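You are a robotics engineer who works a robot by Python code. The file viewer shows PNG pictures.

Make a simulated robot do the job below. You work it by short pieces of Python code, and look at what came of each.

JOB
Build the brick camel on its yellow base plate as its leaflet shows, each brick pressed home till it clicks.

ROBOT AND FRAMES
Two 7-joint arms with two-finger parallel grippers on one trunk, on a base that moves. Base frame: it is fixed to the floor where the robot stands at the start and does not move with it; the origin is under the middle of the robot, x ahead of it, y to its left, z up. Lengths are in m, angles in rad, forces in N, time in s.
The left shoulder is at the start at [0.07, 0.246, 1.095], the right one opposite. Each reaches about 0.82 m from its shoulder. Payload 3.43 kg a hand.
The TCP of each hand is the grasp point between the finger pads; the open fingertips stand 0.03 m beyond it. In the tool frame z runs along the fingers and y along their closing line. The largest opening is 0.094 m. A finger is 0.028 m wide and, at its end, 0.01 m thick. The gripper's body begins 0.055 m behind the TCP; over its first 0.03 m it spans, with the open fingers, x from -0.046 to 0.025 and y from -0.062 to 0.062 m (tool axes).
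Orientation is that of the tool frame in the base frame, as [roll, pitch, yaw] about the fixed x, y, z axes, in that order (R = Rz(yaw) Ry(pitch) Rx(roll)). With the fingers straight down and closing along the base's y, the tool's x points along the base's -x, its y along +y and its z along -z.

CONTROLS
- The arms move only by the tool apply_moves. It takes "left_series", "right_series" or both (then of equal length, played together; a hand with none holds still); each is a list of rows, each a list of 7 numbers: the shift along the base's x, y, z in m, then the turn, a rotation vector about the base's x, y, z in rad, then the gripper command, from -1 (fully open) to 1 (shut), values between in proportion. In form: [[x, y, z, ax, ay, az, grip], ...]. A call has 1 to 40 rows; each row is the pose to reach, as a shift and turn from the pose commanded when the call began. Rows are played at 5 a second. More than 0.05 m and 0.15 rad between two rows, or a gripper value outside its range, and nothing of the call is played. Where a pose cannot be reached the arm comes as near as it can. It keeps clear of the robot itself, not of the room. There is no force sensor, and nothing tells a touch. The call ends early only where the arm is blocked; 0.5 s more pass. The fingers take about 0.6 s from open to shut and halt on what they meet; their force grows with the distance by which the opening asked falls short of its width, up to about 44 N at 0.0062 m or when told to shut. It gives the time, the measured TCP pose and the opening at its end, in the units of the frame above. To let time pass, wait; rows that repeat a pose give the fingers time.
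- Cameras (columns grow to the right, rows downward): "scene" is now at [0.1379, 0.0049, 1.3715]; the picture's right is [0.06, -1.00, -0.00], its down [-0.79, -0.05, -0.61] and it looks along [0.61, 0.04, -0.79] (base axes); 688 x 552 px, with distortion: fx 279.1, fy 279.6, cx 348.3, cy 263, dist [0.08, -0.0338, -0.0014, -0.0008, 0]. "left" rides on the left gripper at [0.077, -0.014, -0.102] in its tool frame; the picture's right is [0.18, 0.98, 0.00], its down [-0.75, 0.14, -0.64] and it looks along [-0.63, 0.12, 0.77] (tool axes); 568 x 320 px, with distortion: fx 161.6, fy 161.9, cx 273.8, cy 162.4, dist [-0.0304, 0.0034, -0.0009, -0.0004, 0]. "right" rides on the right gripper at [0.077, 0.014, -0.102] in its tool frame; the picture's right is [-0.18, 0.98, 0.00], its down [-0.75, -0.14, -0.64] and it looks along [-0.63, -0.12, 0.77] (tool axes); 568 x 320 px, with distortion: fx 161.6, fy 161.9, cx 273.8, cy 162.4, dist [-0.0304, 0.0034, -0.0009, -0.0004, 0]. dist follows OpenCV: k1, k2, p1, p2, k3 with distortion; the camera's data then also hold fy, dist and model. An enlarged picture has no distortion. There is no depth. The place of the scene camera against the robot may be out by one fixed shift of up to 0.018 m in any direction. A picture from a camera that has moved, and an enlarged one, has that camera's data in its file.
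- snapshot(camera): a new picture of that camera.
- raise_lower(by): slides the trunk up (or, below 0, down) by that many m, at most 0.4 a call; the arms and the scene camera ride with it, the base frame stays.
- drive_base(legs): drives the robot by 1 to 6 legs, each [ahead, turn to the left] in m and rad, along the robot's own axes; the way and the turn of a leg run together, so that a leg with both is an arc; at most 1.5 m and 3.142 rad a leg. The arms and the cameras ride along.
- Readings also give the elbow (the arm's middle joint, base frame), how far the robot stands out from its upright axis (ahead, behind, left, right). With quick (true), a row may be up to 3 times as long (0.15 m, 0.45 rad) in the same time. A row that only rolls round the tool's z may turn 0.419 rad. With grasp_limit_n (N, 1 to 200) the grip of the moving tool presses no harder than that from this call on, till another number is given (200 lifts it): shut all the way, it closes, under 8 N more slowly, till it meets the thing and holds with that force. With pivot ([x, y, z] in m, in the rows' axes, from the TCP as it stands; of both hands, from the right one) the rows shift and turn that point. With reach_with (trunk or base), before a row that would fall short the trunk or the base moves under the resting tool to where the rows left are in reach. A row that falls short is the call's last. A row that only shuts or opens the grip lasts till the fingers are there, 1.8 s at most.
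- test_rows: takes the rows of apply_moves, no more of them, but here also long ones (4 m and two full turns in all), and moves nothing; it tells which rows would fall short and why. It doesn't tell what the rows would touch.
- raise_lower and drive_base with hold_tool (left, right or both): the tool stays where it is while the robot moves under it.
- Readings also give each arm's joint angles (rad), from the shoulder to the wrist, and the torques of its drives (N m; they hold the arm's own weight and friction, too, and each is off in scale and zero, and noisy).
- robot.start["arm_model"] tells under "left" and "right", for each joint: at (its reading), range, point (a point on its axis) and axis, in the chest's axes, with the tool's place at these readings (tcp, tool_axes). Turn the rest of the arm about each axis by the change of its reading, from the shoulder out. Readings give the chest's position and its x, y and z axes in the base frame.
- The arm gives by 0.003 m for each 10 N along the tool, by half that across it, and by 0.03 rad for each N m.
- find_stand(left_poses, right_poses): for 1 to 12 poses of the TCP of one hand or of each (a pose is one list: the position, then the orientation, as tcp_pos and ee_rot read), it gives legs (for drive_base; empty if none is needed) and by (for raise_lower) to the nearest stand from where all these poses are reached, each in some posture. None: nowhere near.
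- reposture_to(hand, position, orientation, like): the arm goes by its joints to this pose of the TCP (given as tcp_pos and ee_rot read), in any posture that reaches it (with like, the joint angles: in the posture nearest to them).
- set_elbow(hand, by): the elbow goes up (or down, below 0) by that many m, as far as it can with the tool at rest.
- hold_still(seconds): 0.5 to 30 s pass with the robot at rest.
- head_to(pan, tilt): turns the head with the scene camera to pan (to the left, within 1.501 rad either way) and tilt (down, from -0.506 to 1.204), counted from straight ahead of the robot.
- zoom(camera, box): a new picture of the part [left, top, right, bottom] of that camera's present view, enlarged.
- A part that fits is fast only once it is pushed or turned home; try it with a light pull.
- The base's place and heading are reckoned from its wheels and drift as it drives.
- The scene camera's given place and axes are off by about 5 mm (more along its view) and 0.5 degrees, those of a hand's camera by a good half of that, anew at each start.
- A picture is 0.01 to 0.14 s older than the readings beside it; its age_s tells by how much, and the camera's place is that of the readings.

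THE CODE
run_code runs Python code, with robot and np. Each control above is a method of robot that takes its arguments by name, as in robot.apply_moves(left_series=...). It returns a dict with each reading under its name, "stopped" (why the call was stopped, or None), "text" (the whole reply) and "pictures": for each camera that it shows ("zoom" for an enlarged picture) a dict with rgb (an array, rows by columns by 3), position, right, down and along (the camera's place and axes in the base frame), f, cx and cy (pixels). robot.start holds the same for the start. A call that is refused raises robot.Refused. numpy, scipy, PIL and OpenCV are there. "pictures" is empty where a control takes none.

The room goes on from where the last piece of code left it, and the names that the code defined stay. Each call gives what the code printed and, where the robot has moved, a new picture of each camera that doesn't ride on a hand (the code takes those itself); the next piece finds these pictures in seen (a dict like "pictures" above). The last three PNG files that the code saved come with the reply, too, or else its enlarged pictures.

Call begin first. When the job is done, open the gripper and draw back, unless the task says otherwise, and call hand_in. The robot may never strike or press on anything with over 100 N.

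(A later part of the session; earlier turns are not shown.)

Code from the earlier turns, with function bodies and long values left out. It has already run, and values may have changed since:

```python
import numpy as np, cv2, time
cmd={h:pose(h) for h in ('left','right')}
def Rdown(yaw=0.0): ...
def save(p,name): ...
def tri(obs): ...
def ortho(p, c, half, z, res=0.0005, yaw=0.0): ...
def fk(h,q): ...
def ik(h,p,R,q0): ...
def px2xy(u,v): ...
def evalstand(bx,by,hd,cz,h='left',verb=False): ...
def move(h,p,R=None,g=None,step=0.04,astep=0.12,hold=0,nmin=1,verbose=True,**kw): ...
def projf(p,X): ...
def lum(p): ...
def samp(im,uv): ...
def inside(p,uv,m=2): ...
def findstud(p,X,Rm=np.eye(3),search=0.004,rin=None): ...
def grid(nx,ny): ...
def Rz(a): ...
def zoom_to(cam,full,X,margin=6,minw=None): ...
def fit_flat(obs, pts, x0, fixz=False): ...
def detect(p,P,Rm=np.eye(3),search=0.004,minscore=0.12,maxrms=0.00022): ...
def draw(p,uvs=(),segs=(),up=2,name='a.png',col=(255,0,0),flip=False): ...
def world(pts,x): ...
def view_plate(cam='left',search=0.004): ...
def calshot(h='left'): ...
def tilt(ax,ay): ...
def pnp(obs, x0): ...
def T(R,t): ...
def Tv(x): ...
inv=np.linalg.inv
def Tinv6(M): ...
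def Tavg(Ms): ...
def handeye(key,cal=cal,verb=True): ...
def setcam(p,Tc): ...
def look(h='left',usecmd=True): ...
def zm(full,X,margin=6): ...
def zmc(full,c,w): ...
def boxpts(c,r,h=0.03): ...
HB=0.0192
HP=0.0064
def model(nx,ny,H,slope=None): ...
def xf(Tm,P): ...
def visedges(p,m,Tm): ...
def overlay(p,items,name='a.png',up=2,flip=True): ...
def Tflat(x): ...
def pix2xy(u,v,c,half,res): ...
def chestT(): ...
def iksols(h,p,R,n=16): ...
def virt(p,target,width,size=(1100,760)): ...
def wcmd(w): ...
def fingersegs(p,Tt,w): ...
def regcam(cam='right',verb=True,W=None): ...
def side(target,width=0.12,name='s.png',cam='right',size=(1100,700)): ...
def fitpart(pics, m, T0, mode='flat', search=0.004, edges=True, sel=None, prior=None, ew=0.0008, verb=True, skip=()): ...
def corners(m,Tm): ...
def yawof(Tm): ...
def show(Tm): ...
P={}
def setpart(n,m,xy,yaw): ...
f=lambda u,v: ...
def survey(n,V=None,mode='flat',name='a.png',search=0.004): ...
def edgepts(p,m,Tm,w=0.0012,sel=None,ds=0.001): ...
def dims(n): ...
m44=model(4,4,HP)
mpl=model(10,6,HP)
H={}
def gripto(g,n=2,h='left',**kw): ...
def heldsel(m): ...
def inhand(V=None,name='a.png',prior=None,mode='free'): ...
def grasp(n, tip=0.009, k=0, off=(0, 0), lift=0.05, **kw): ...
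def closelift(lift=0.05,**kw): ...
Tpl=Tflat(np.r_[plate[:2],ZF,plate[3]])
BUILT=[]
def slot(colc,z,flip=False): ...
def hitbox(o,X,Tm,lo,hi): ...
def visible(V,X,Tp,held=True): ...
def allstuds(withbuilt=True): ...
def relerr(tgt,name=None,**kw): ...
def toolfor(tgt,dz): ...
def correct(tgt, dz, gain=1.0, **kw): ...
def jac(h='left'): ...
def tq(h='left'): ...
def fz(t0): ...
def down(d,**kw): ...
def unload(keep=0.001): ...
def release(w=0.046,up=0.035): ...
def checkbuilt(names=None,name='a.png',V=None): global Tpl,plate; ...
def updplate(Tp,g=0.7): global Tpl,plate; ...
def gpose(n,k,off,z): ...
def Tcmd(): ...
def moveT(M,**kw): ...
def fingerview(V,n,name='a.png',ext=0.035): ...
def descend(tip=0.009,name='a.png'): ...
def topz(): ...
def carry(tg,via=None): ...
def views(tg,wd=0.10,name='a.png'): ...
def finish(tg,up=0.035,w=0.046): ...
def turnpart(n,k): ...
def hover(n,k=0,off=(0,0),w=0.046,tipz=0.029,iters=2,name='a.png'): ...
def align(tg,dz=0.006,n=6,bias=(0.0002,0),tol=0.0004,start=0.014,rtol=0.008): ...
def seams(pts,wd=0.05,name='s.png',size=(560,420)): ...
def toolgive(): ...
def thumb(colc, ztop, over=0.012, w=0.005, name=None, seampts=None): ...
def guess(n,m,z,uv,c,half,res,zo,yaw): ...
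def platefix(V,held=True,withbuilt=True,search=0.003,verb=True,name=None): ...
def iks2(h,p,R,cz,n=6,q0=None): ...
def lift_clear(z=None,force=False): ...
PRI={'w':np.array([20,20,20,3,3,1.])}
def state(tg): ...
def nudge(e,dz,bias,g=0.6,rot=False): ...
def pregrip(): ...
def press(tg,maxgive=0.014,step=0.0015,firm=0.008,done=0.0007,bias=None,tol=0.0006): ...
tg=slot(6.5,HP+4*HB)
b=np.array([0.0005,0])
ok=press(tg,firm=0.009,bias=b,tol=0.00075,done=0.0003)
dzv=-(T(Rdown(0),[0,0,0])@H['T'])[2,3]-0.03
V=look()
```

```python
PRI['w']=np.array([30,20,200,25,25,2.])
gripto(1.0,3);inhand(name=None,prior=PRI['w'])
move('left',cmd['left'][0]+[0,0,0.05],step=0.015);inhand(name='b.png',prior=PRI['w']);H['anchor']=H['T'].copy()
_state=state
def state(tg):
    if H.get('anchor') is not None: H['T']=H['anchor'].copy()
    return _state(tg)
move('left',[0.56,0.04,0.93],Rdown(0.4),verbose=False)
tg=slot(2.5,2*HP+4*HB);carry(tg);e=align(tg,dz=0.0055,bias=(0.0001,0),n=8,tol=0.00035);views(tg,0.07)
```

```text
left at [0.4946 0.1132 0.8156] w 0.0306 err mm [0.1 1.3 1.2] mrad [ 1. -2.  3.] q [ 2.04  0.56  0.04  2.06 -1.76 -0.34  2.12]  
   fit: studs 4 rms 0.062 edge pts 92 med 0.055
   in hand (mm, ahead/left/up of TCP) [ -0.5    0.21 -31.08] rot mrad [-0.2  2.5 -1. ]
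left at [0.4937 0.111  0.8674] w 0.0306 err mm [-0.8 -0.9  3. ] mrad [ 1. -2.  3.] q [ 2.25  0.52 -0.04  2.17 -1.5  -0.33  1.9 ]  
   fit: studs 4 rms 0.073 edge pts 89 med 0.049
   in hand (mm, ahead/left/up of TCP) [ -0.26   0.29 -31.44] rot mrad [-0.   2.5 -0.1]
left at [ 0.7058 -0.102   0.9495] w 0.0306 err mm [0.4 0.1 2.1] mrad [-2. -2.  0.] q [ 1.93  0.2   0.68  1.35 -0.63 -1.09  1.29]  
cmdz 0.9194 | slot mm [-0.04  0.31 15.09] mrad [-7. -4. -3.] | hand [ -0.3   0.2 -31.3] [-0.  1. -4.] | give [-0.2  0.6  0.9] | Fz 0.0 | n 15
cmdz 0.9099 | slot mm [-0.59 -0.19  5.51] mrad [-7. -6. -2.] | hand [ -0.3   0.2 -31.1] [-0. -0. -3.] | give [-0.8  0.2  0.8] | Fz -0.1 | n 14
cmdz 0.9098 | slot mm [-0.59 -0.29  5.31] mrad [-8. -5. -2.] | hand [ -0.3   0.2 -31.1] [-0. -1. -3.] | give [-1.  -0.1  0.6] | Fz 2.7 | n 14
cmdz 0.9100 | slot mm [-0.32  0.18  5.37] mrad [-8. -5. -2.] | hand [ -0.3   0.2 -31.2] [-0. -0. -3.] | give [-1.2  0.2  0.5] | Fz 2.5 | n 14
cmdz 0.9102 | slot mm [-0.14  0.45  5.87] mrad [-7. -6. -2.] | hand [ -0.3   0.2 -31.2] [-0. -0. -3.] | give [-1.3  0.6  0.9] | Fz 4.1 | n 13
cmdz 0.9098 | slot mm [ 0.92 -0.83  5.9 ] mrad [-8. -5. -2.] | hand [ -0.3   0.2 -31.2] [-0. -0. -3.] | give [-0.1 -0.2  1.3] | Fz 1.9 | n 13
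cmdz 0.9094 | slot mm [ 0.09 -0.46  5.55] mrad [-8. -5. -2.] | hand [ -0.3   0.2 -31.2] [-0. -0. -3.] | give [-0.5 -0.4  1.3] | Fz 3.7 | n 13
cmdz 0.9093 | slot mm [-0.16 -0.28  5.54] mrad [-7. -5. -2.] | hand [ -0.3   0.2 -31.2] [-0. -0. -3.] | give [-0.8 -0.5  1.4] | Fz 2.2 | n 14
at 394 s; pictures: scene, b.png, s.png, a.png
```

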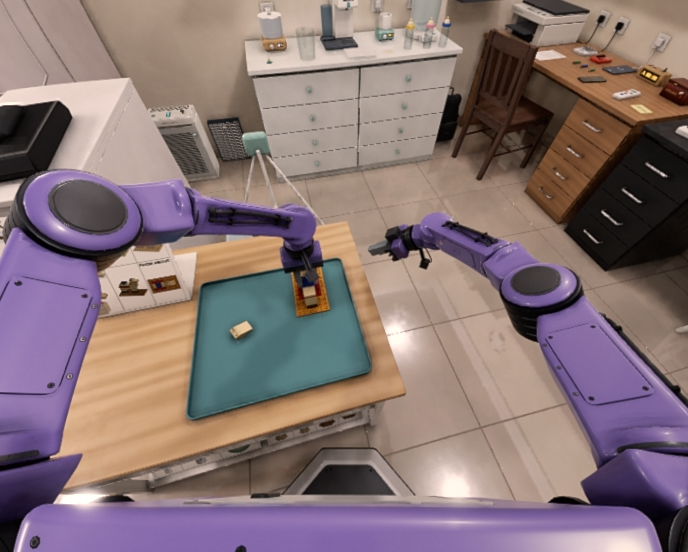

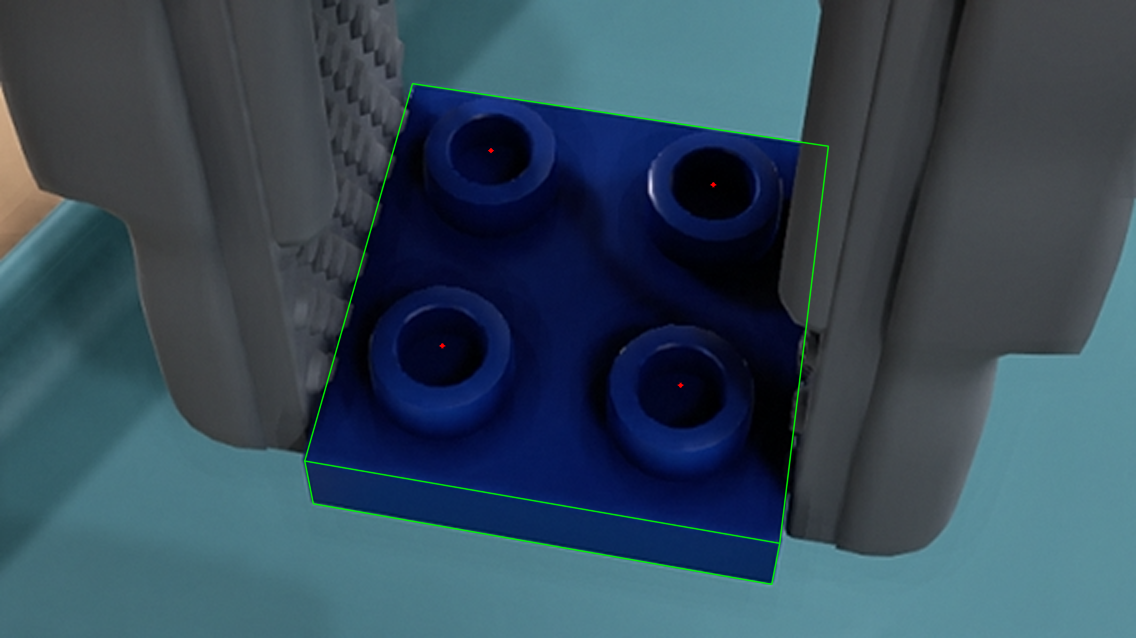

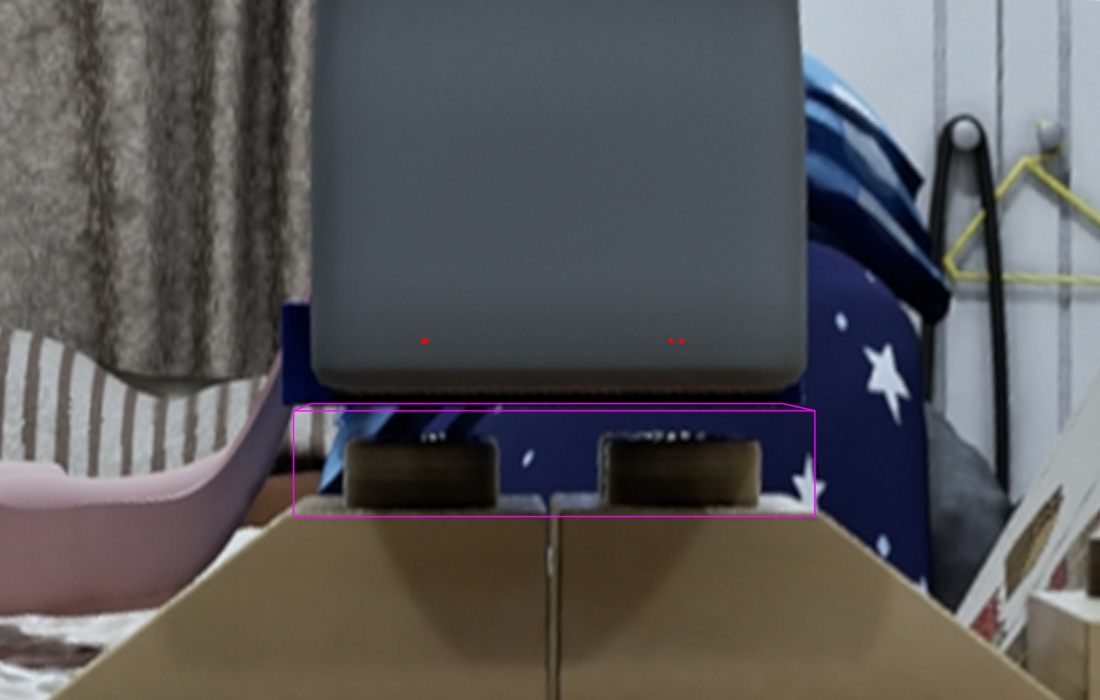

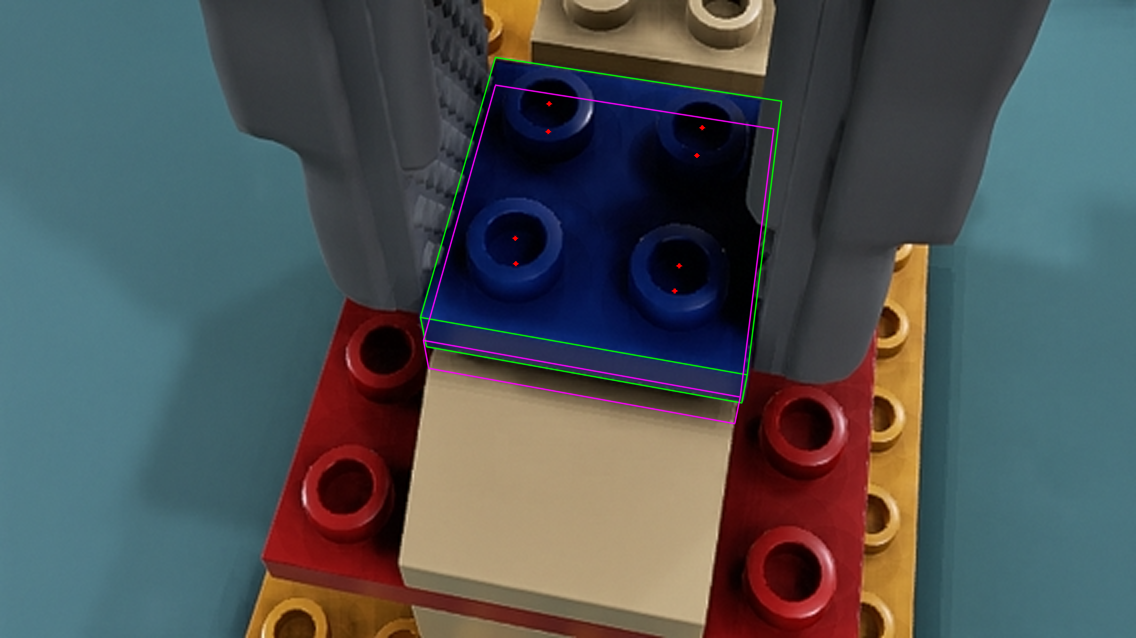

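```python
b=np.array([0.0005,0])
e=align(tg,dz=0.004,bias=b,start=None,n=8,rtol=0.012,tol=0.00035)
q=side(xf(Tpl@tg,[0,0,0.005]),0.06,'b.png')
ok=press(tg,firm=0.010,bias=b,tol=0.00075,done=0.0002)
q=side(xf(Tpl@tg,[0,0,0.0]),0.07,'s.png')
```

```text
cmdz 0.9093 | slot mm [-0.16 -0.28  5.55] mrad [-7. -5. -2.] | hand [ -0.3   0.2 -31.2] [-0. -0. -3.] | give [-0.8 -0.5  1.4] | Fz 0.0 | n 14
cmdz 0.9078 | slot mm [-0.02  0.32  4.89] mrad [-7. -5. -2.] | hand [ -0.3   0.2 -31.2] [-0. -0. -3.] | give [-1.2 -0.2  2.2] | Fz -1.9 | n 14
cmdz 0.9069 | slot mm [0.29 0.69 3.58] mrad [-8. -5. -1.] | hand [ -0.4   0.2 -31.1] [-0. -1. -2.] | give [-1.2  0.4  1.8] | Fz -2.9 | n 14
cmdz 0.9073 | slot mm [0.61 0.16 3.34] mrad [-7. -6.  1.] | hand [ -0.3   0.2 -31.1] [-0. -1. -3.] | give [-1.   0.2  1.1] | Fz -1.4 | n 14
cmdz 0.9058 | slot mm [0.56 0.15 3.13] mrad [-7. -6.  0.] | hand [ -0.3   0.2 -31.1] [-0. -1. -2.] | give [-1.   0.2  2.4] | Fz -2.7 | n 14
cmdz 0.9043 | slot mm [0.53 0.13 2.74] mrad [-7. -8. -0.] | hand [ -0.4   0.2 -30.9] [-0. -3. -3.] | give [-1.   0.2  3.4] | Fz -6.4 | n 14
cmdz 0.9028 | slot mm [0.53 0.12 2.61] mrad [-7. -9. -0.] | hand [ -0.4   0.2 -30.9] [-0. -3. -3.] | give [-1.1  0.2  4.7] | Fz -4.6 | n 14
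cmdz 0.9013 | slot mm [0.55 0.12 2.31] mrad [-8. -8. -1.] | hand [ -0.4   0.2 -31.1] [-0. -2. -3.] | give [-1.1  0.2  6. ] | Fz -10.2 | n 14
cmdz 0.8998 | slot mm [0.56 0.12 1.89] mrad [-6. -7. -0.] | hand [ -0.3   0.2 -31.3] [-0.  1. -3.] | give [-1.2  0.1  7.4] | Fz -11.7 | n 14
cmdz 0.8983 | slot mm [0.22 0.04 0.13] mrad [-6. -4. -0.] | hand [ -0.6   0.2 -30.8] [-0.  3. -3.] | give [-1.1  0.1  6.6] | Fz -10.2 | n 13
cmdz 0.8949 | slot mm [ 0.54  0.1  -0.81] mrad [-6. -7. -1.] | hand [ -0.3   0.2 -31.3] [-0.  1. -3.] | give [-1.2  0.1  9.5] | Fz -17.0 | n 13
seated
at 399 s; pictures: scene, b.png, s.png
```

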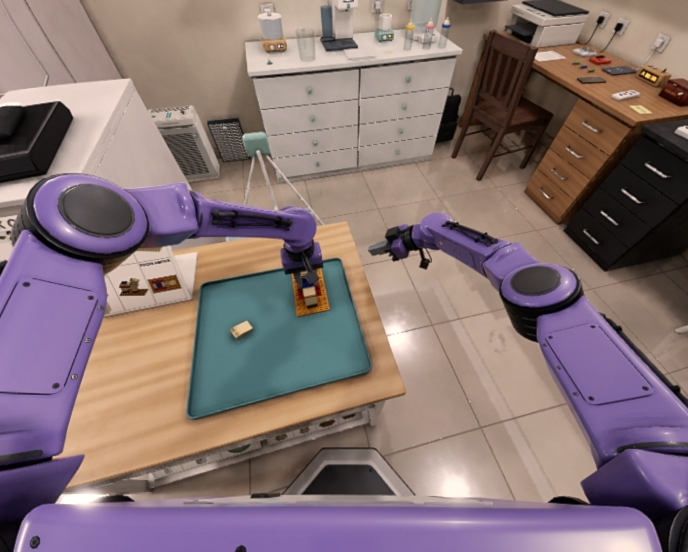

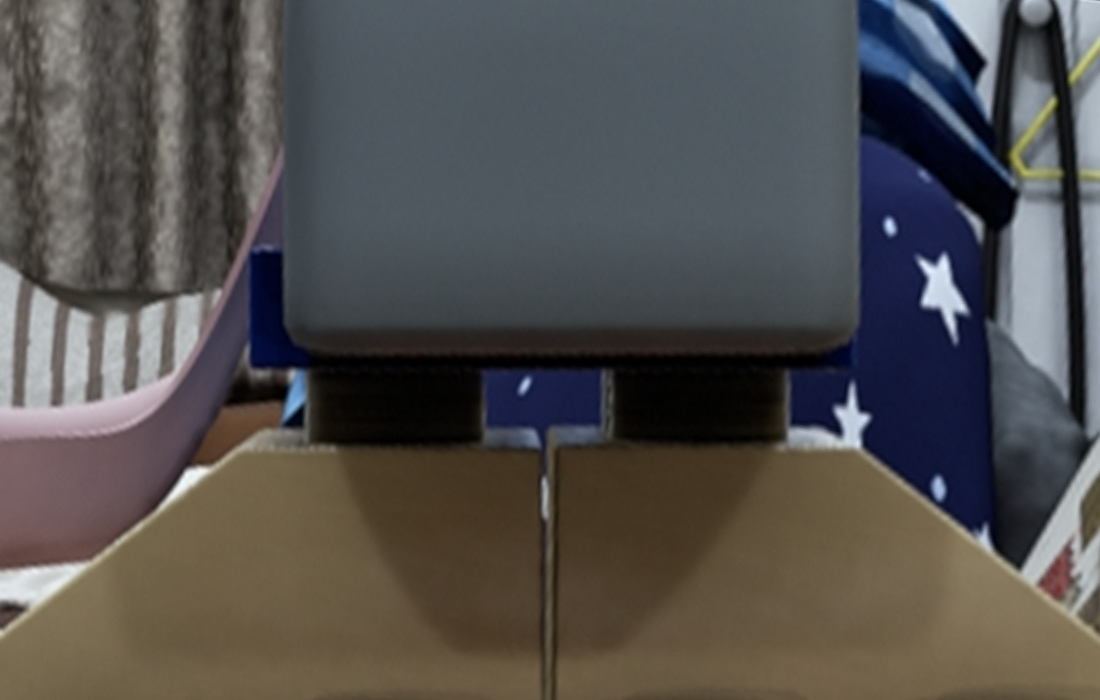

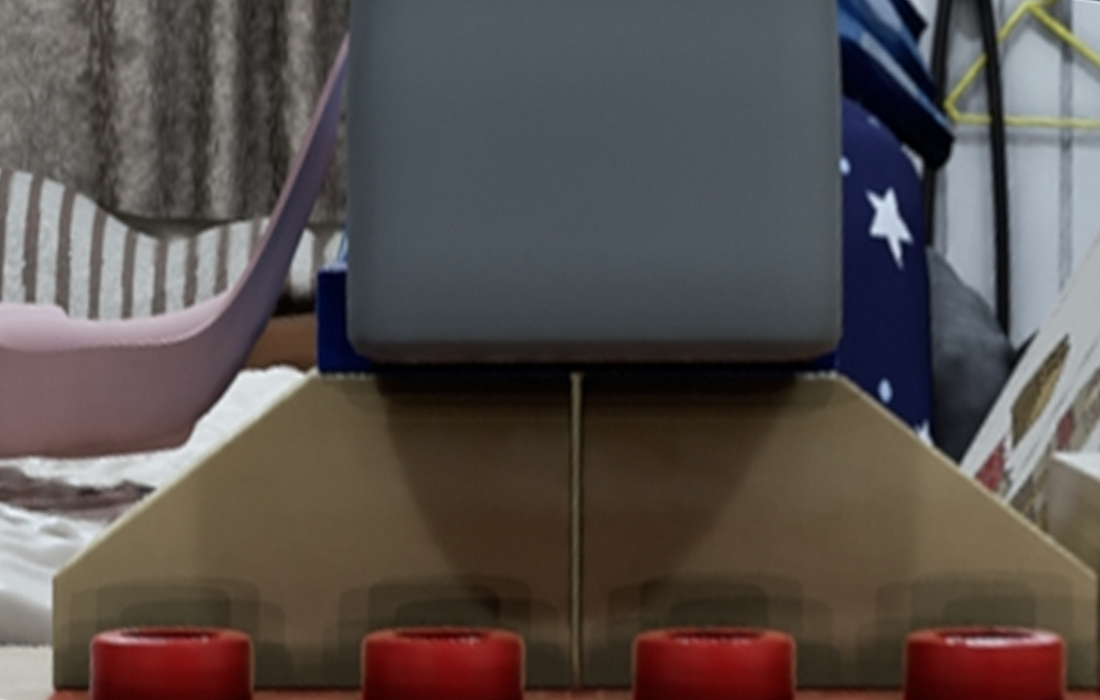

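```python
down(0.002);state(tg);finish(tg,w=0.046);H['anchor']=None
q=side(xf(Tpl@tg,[0,0,-0.005]),0.08,'s.png')
mhd=model(3,2,HB,0.0069);P['head']['m']=mhd
lift_clear();move('left',[0.63,0.05,0.945],Rdown(-0.5),verbose=False)
hover('head',off=(-0.009,0),w=0.044,iters=3,name=None);descend(0.007,name=None);pregrip()
gripto(1.0,3);inhand(name=None,prior=PRI['w'])
move('left',cmd['left'][0]+[0,0,0.05],step=0.015);inhand(name='b.png',prior=PRI['w']);H['anchor']=H['T'].copy()
```

```text
cmdz 0.8929 | slot mm [ 0.51  0.08 -0.76] mrad [-6. -7. -0.] | hand [ -0.3   0.2 -31.2] [-0.  1. -3.] | give [-1.2  0.  11.6] | Fz -19.9 | n 13
cmdz 0.9035 | slot mm [ 0.52  0.09 -0.75] mrad [-6. -5. -0.] | hand [ -0.3   0.2 -31.2] [-0.  1. -2.] | give [-1.1  0.1  1. ] | Fz 1.2 | n 13
   plate: studs 33 of 33 med 0.024 outl 0 off mm/mrad [-0.8  0.4 -0.5  1.7  3.5 -2.5]
   fit: studs 4 rms 0.030 edge pts 167 med 0.044
blue vs slot mm [-0.06 -0.05  0.14] mrad [-3.  3.  2.]
   fit: studs 2 rms 0.041 edge pts 230 med 0.025
head (array([0.6101, 0.0802, 0.7844]), array([ 0.    ,  0.    , -0.8247]))
   fit: studs 2 rms 0.066 edge pts 245 med 0.032
head (array([0.6087, 0.0805, 0.7844]), array([ 0.    ,  0.    , -0.8237]))
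   hover err (tool) mm/mrad [-0.1 -0.8  1.3 -3.   0.3  0.4]
   fit: studs 2 rms 0.059 edge pts 243 med 0.081
head (array([0.6094, 0.081 , 0.7844]), array([ 0.    ,  0.    , -0.8249]))
   hover err (tool) mm/mrad [ 0.1  0.6 -0.5 -1.5  1.3  1.2]
   fit: studs 2 rms 0.049 edge pts 243 med 0.038
head (array([0.6094, 0.081 , 0.7844]), array([ 0.    ,  0.    , -0.8253]))
   hover err (tool) mm/mrad [-0.   0.5  0.3 -1.8  0.5  0.8]
   fit: studs 2 rms 0.077 edge pts 241 med 0.094
head (array([0.6092, 0.0812, 0.7844]), array([ 0.    ,  0.    , -0.8265]))
   at grip err (tool) mm/mrad [ 0.4  0.2  0.1 -0.9  0.2  1.9]
   fit: studs 2 rms 0.059 edge pts 240 med 0.026
head (array([0.6096, 0.0809, 0.7836]), array([ 0.    ,  0.    , -0.8253]))
   before closing [  9.14   0.25 -37.93]
left at [0.6021 0.0876 0.8222] w 0.0302 err mm [-1.8  0.9  1.4] mrad [-7.  4.  4.] q [ 1.79  0.77  0.56  1.71 -1.27 -0.82  0.22]  
   fit: studs 2 rms 0.034 edge pts 103 med 0.022
   in hand (mm, ahead/left/up of TCP) [  9.5    0.18 -38.03] rot mrad [ 0.8 -2.7 -2.9]
left at [0.6048 0.0885 0.8733] w 0.0302 err mm [0.9 1.8 2.5] mrad [-6.  3.  1.] q [ 1.96  0.83  0.53  1.82 -1.2  -0.93  0.23]  
   fit: studs 2 rms 0.050 edge pts 109 med 0.027
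   in hand (mm, ahead/left/up of TCP) [  9.55   0.24 -38.1 ] rot mrad [ 0.7 -2.5 -0.9]
at 413 s; pictures: scene, a.png, s.png, b.png
```

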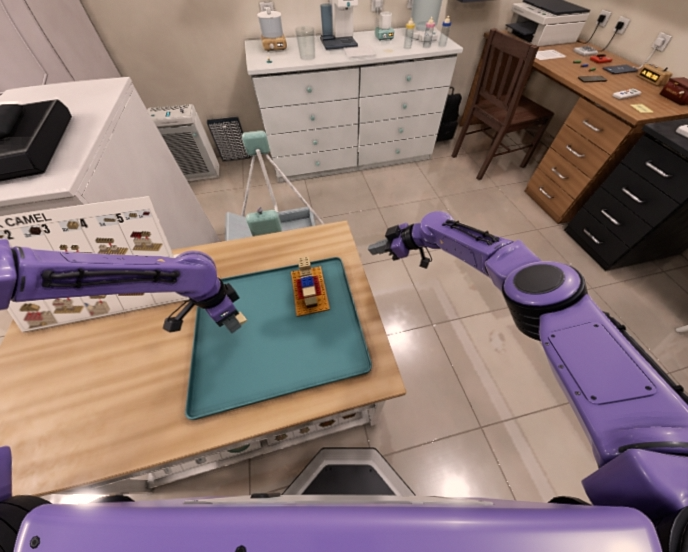

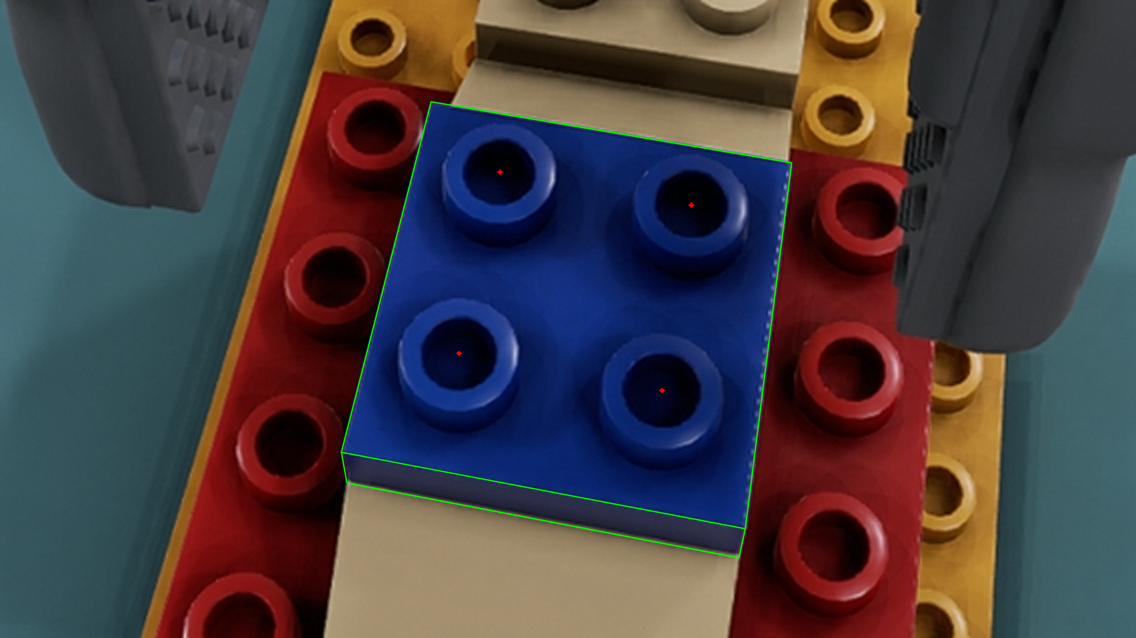

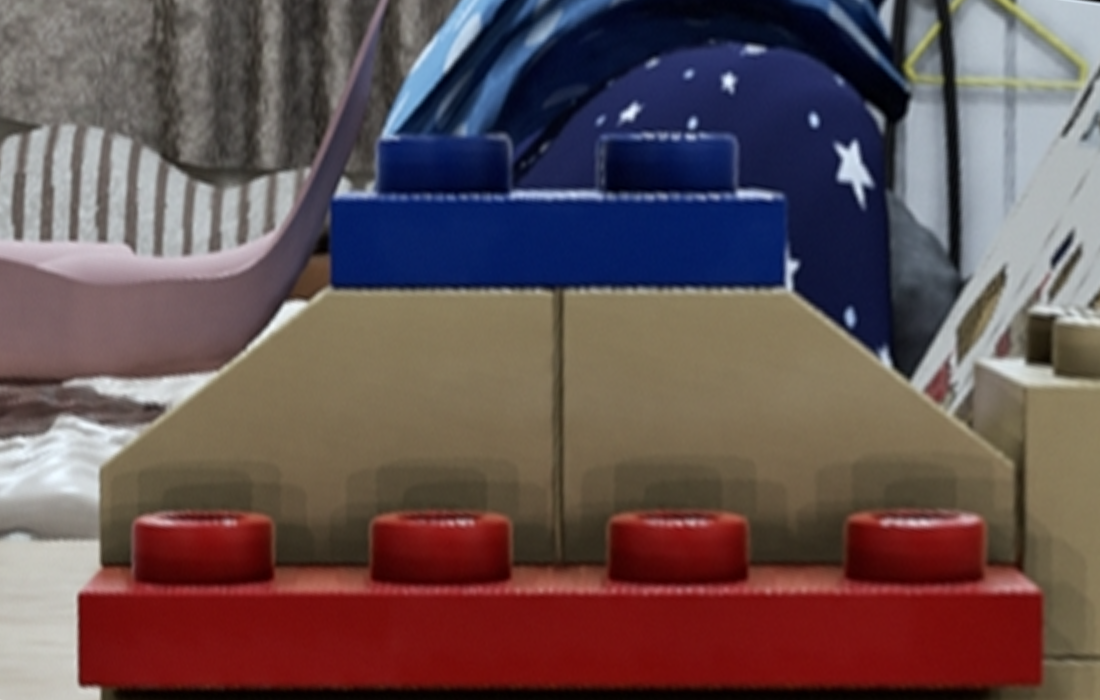

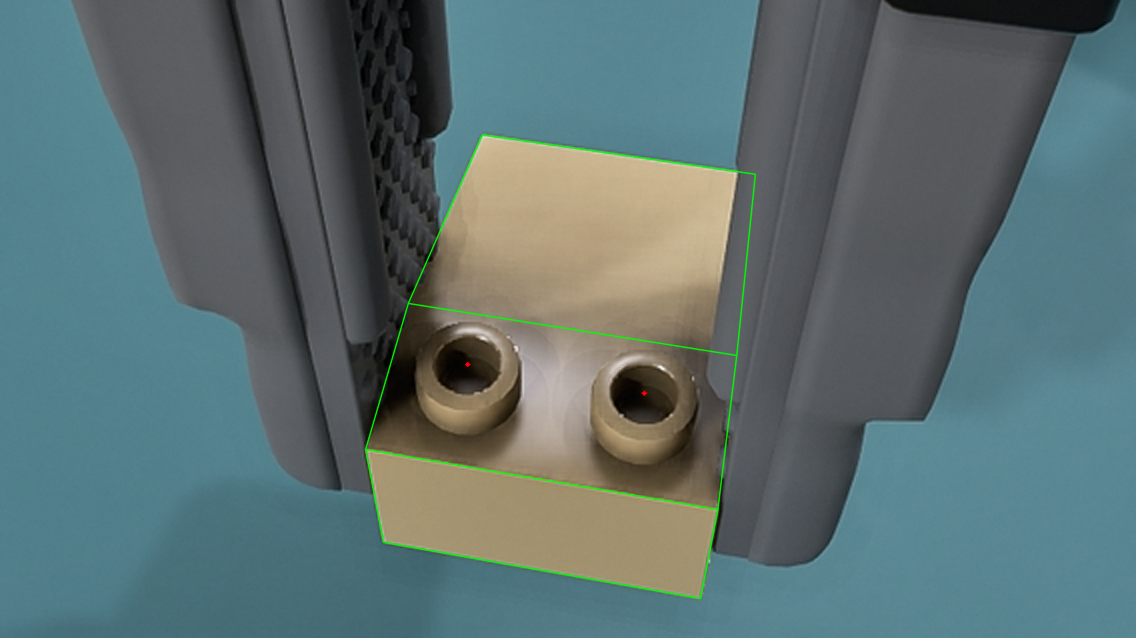

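```python
tg=slot(7,HP+5*HB);carry(tg);e=align(tg,dz=0.0055,bias=(0.0002,0),n=8,tol=0.00035);views(tg,0.08)
```

```text
left at [ 0.7645 -0.0888  0.957 ] w 0.0302 err mm [-1.2 -0.2  2.9] mrad [-1. -2. -3.] q [ 1.81  0.13  0.69  1.   -0.47 -1.25  1.13]  
cmdz 0.9389 | slot mm [-0.97 -0.26 15.45] mrad [ 0. -5. -4.] | hand [  9.5   0.2 -38.2] [ 1. -5. -2.] | give [-1.  -0.4  1.5] | Fz 0.0 | n 23
cmdz 0.9290 | slot mm [-0.25  0.52  5.64] mrad [-0. -6. -3.] | hand [  9.5   0.2 -38.2] [ 1. -6. -1.] | give [-1.2  0.2  1.6] | Fz 0.5 | n 21
cmdz 0.9288 | slot mm [-0.2   0.19  5.39] mrad [-0. -5. -4.] | hand [  9.5   0.2 -38.2] [ 1. -6. -2.] | give [-1.4  0.1  1.5] | Fz -0.4 | n 21
cmdz 0.9289 | slot mm [-0.13  0.23  5.26] mrad [-0. -6. -4.] | hand [  9.5   0.2 -38.2] [ 1. -6. -2.] | give [-1.5  0.2  1.3] | Fz 0.6 | n 21
at 419 s; pictures: scene, s.png, a.png
```

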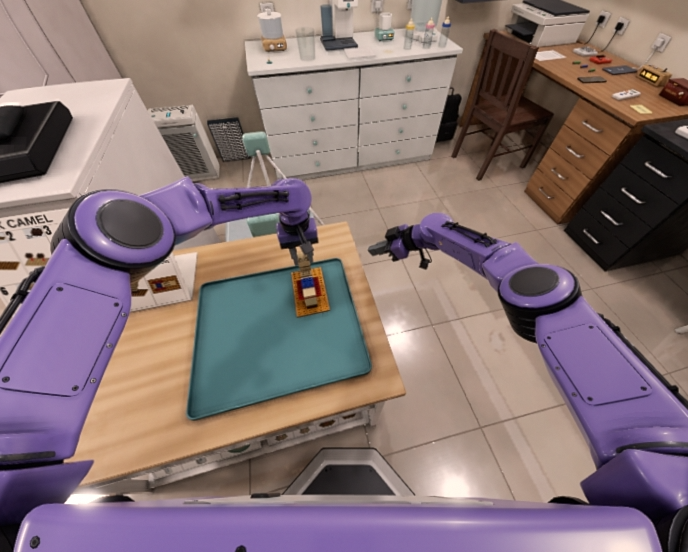

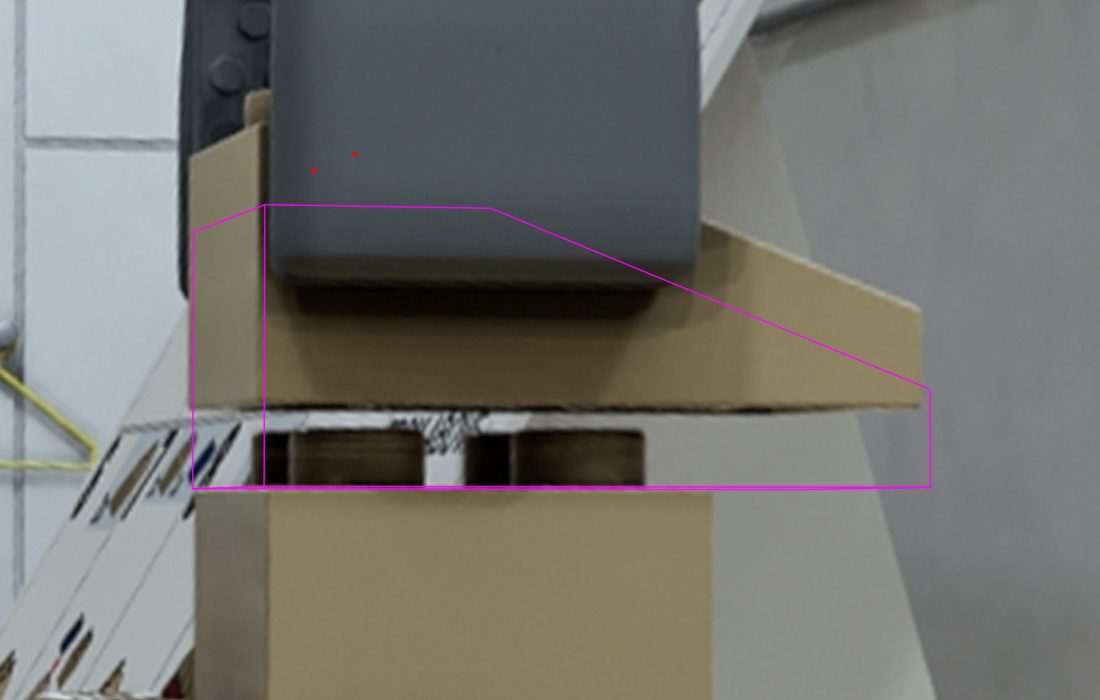

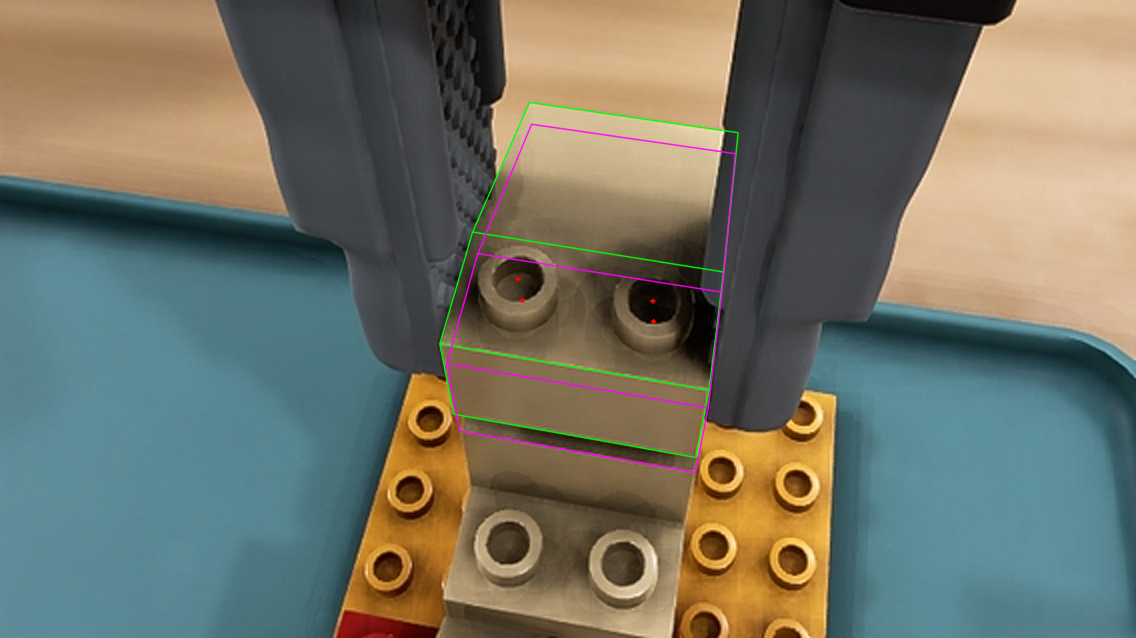

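```python
b=np.array([0.00055,0])
e=align(tg,dz=0.004,bias=b,start=None,n=8,rtol=0.012,tol=0.00035)
q=side(xf(Tpl@tg,[0,0,0.005]),0.07,'b.png')
ok=press(tg,firm=0.010,bias=b,tol=0.00075,done=0.0005,maxgive=0.012)
q=side(xf(Tpl@tg,[-0.01,0,-0.012]),0.10,'s.png')
```

```text
cmdz 0.9289 | slot mm [-0.13  0.23  5.26] mrad [-0. -6. -4.] | hand [  9.5   0.2 -38.2] [ 1. -6. -2.] | give [-1.5  0.2  1.3] | Fz 0.0 | n 21
cmdz 0.9277 | slot mm [ 0.78 -0.02  4.04] mrad [-0. -5. -5.] | hand [  9.5   0.2 -38.2] [ 1. -6. -2.] | give [-1.   0.2  1.3] | Fz -0.5 | n 20
cmdz 0.9262 | slot mm [0.49 0.12 3.18] mrad [-1. -6.  0.] | hand [  9.5   0.2 -38.2] [ 1. -6. -2.] | give [-1.4  0.2  2. ] | Fz 3.6 | n 20
cmdz 0.9247 | slot mm [0.53 0.1  2.74] mrad [-1. -6.  0.] | hand [  9.5   0.2 -38.2] [ 1. -6. -2.] | give [-1.4  0.2  3. ] | Fz -2.5 | n 20
cmdz 0.9232 | slot mm [0.52 0.12 2.63] mrad [-0. -6.  1.] | hand [  9.5   0.2 -38.2] [ 1. -5. -1.] | give [-1.4  0.2  4.4] | Fz -4.5 | n 20
cmdz 0.9217 | slot mm [0.52 0.08 2.44] mrad [-0. -8.  1.] | hand [  9.5   0.2 -38.2] [ 1. -6. -2.] | give [-1.4  0.2  5.7] | Fz -6.7 | n 22
cmdz 0.9202 | slot mm [0.54 0.07 2.27] mrad [-0. -9.  1.] | hand [  9.5   0.2 -38.2] [ 1. -5. -1.] | give [-1.5  0.1  7. ] | Fz -8.6 | n 22
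cmdz 0.9187 | slot mm [ 0.16 -0.01 -0.02] mrad [-0. -6. -1.] | hand [  9.1   0.1 -37.7] [ 0. -3. -3.] | give [-1.4  0.2  5.7] | Fz -6.1 | n 20
cmdz 0.9144 | slot mm [0.12 0.02 0.  ] mrad [-2. -6.  0.] | hand [  9.1   0.1 -37.6] [ 0. -3. -3.] | give [-1.5  0.2 10. ] | Fz -14.0 | n 20
seated
at 423 s; pictures: scene, b.png, s.png
```

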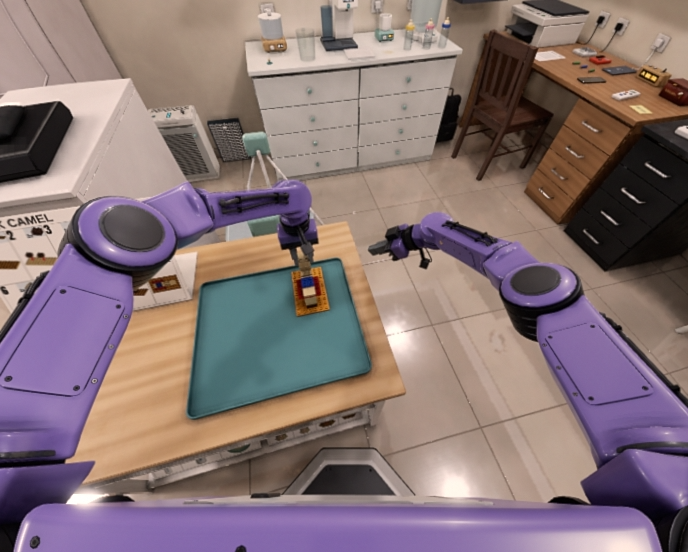

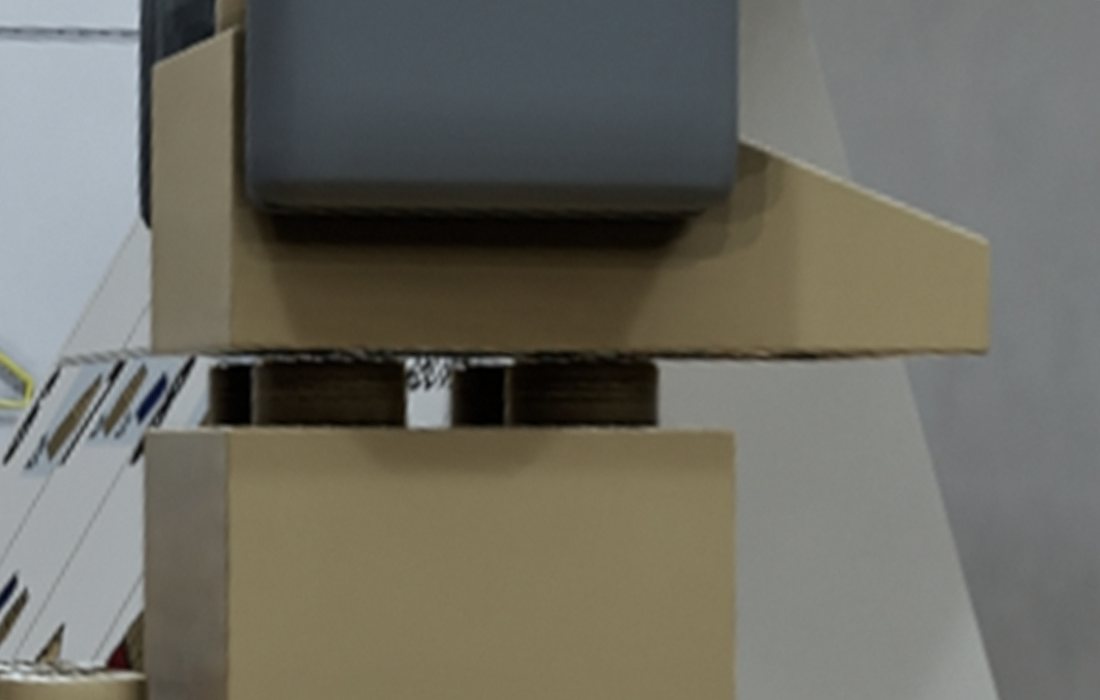

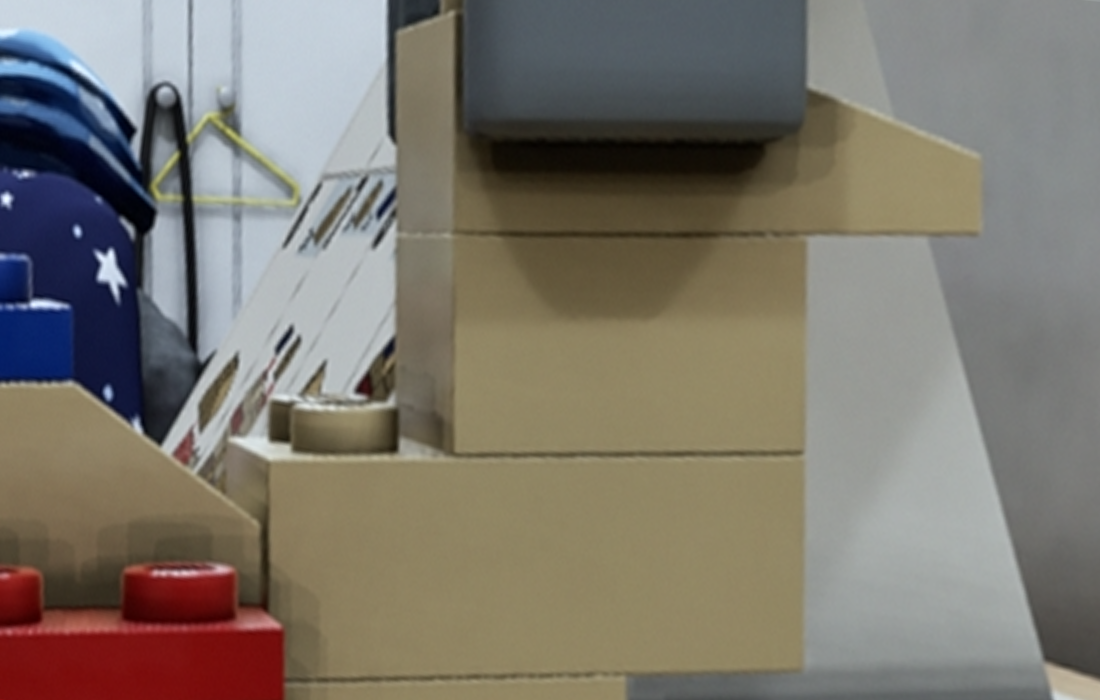

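```python
down(0.0015);state(tg)
unload(keep=0.001);state(tg)
q0=side(xf(Tpl,[0,0,0.062]),0.20,None,size=(1100,800))
move('left',cmd['left'][0]+[0,0,0.0018],verbose=False);state(tg)
q1=side(xf(Tpl,[0,0,0.062]),0.20,'b.png',size=(1100,800))
down(0.0018);state(tg);save(q0,'a.png')
```

```text
cmdz 0.9129 | slot mm [ 0.13  0.01 -0.05] mrad [-1. -6.  0.] | hand [  9.1   0.1 -37.7] [ 0. -3. -2.] | give [-1.5  0.2 11.5] | Fz -15.3 | n 20
cmdz 0.9234 | slot mm [ 0.17 -0.02  0.02] mrad [-1. -5. -1.] | hand [  9.1   0.1 -37.7] [ 0. -3. -3.] | give [-1.4  0.2  1.1] | Fz 1.9 | n 20
cmdz 0.9252 | slot mm [ 0.21 -0.   -0.21] mrad [-1. -5. -1.] | hand [  9.2   0.1 -37.7] [ 0. -3. -3.] | give [-1.3  0.2 -0.9] | Fz 5.3 | n 20
cmdz 0.9234 | slot mm [ 0.13 -0.01  0.12] mrad [-1. -3.  0.] | hand [  9.1   0.1 -37.6] [ 0. -3. -2.] | give [-1.3  0.2  1.1] | Fz 1.6 | n 20
at 426 s; pictures: scene, b.png, a.png
```

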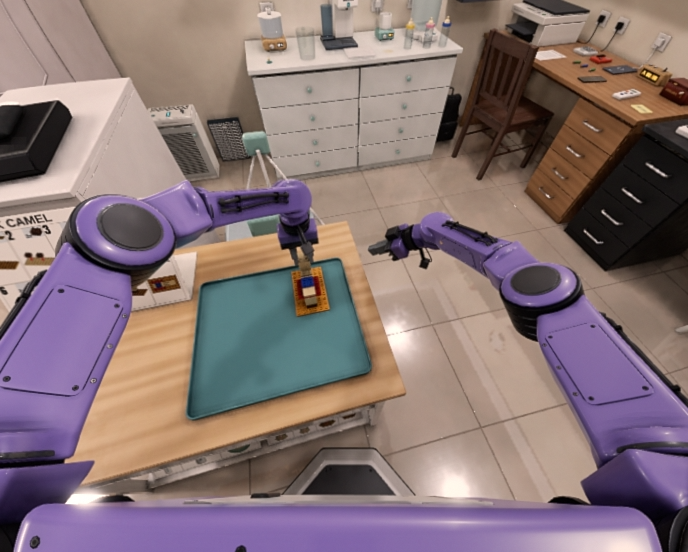

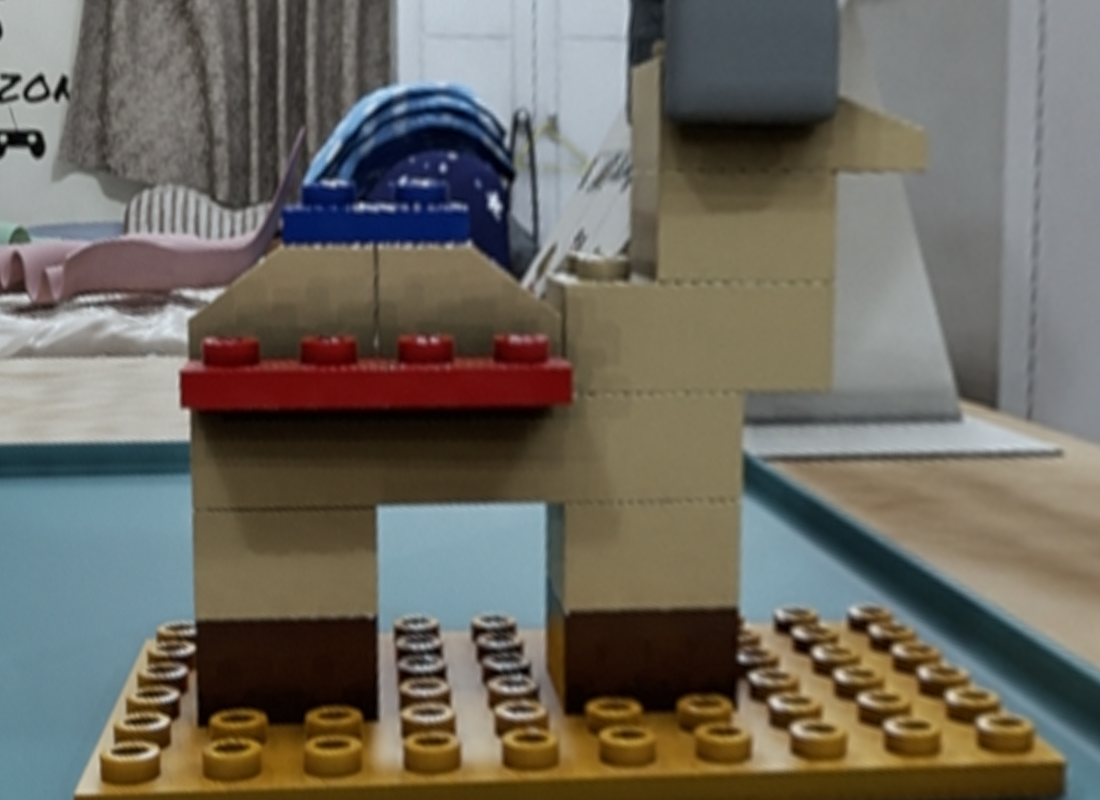

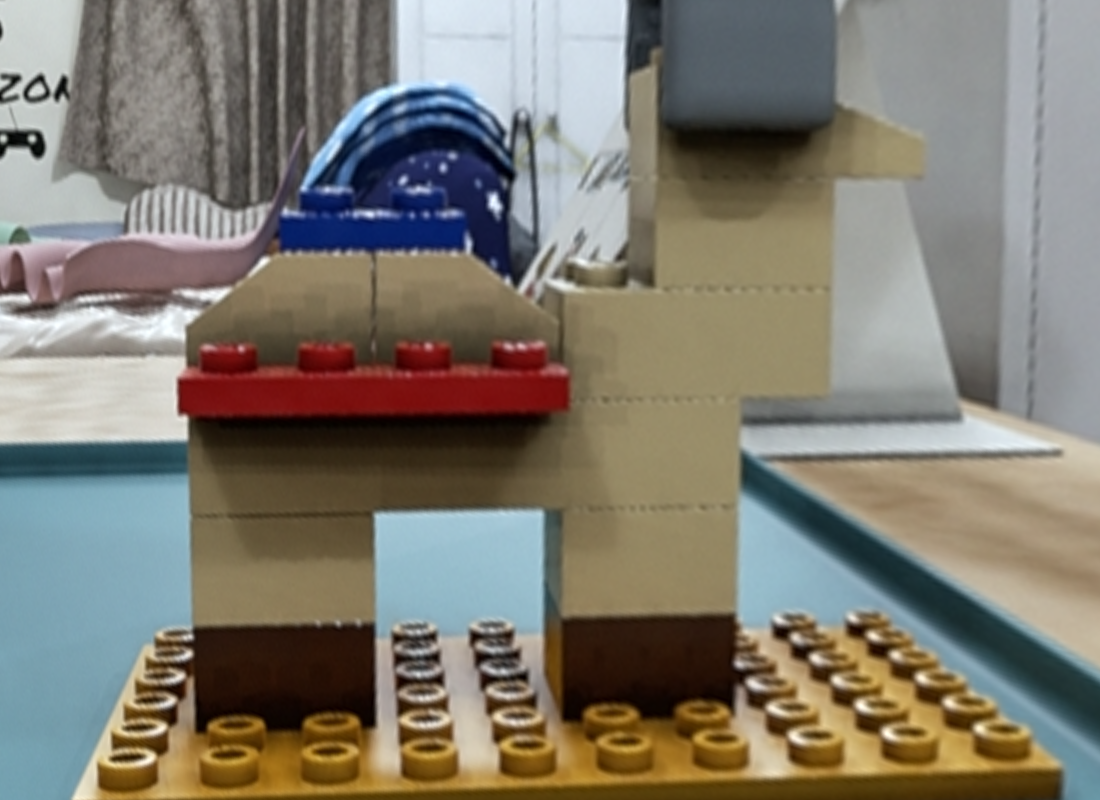

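```python
release(0.05,0.04);BUILT.append((H['n'],H['m'],tg));H.pop('m');H['anchor']=None
move('left',np.r_[xf(Tpl,[0.055,0,0])[:2],1.0],g=-1,hold=1)
V=look();Tp=platefix(V,held=False)
z=zm(V,np.r_[corners(mpl,Tp),corners(mhd,Tp@tg),corners(m44,Tp@slot(2.5,HP+3*HB))],4)
save(cv2.resize(z['rgb'],None,fx=2,fy=2,interpolation=cv2.INTER_CUBIC)[::-1,::-1].copy(),'a.png')
q=side(xf(Tpl,[0,0,0.062]),0.21,'b.png',size=(1100,850))
for n,m,Tm in BUILT:
    if n in('red','blue','head'):
        zz=zm(V,corners(m,Tp@Tm),6);Tb=fitpart([zz],m,Tp@Tm,'flatz',0.002,verb=False,skip=[1,2,5,6,9,10,13,14] if n=='red' else ());print(n,np.round(Tinv6(inv(Tp@Tm)@Tb)*1000,2))
print(show(Tp))
```

```text
left at [ 0.7883 -0.0838  1.001 ] w 0.0941 err mm [-1.3 -0.6  1. ] mrad [-1. -2. -3.] q [ 1.83  0.11  0.74  0.86 -0.4  -1.42  1.12]  
   plate: studs 27 of 27 med 0.029 outl 0 off mm/mrad [ 2.   0.2 -0.3 -0.4  1.9 -2.9]
red [ 0.03 -0.04 -0.35  0.    0.   -0.73]
blue [-0.02  0.05 -0.2   0.    0.    0.49]
head [ 0.09 -0.02 -0.09  0.    0.    1.8 ]
(array([ 0.7377, -0.0942,  0.7841]), array([-0.0004,  0.0019,  0.2105]))
at 429 s; pictures: scene, a.png, b.png
```

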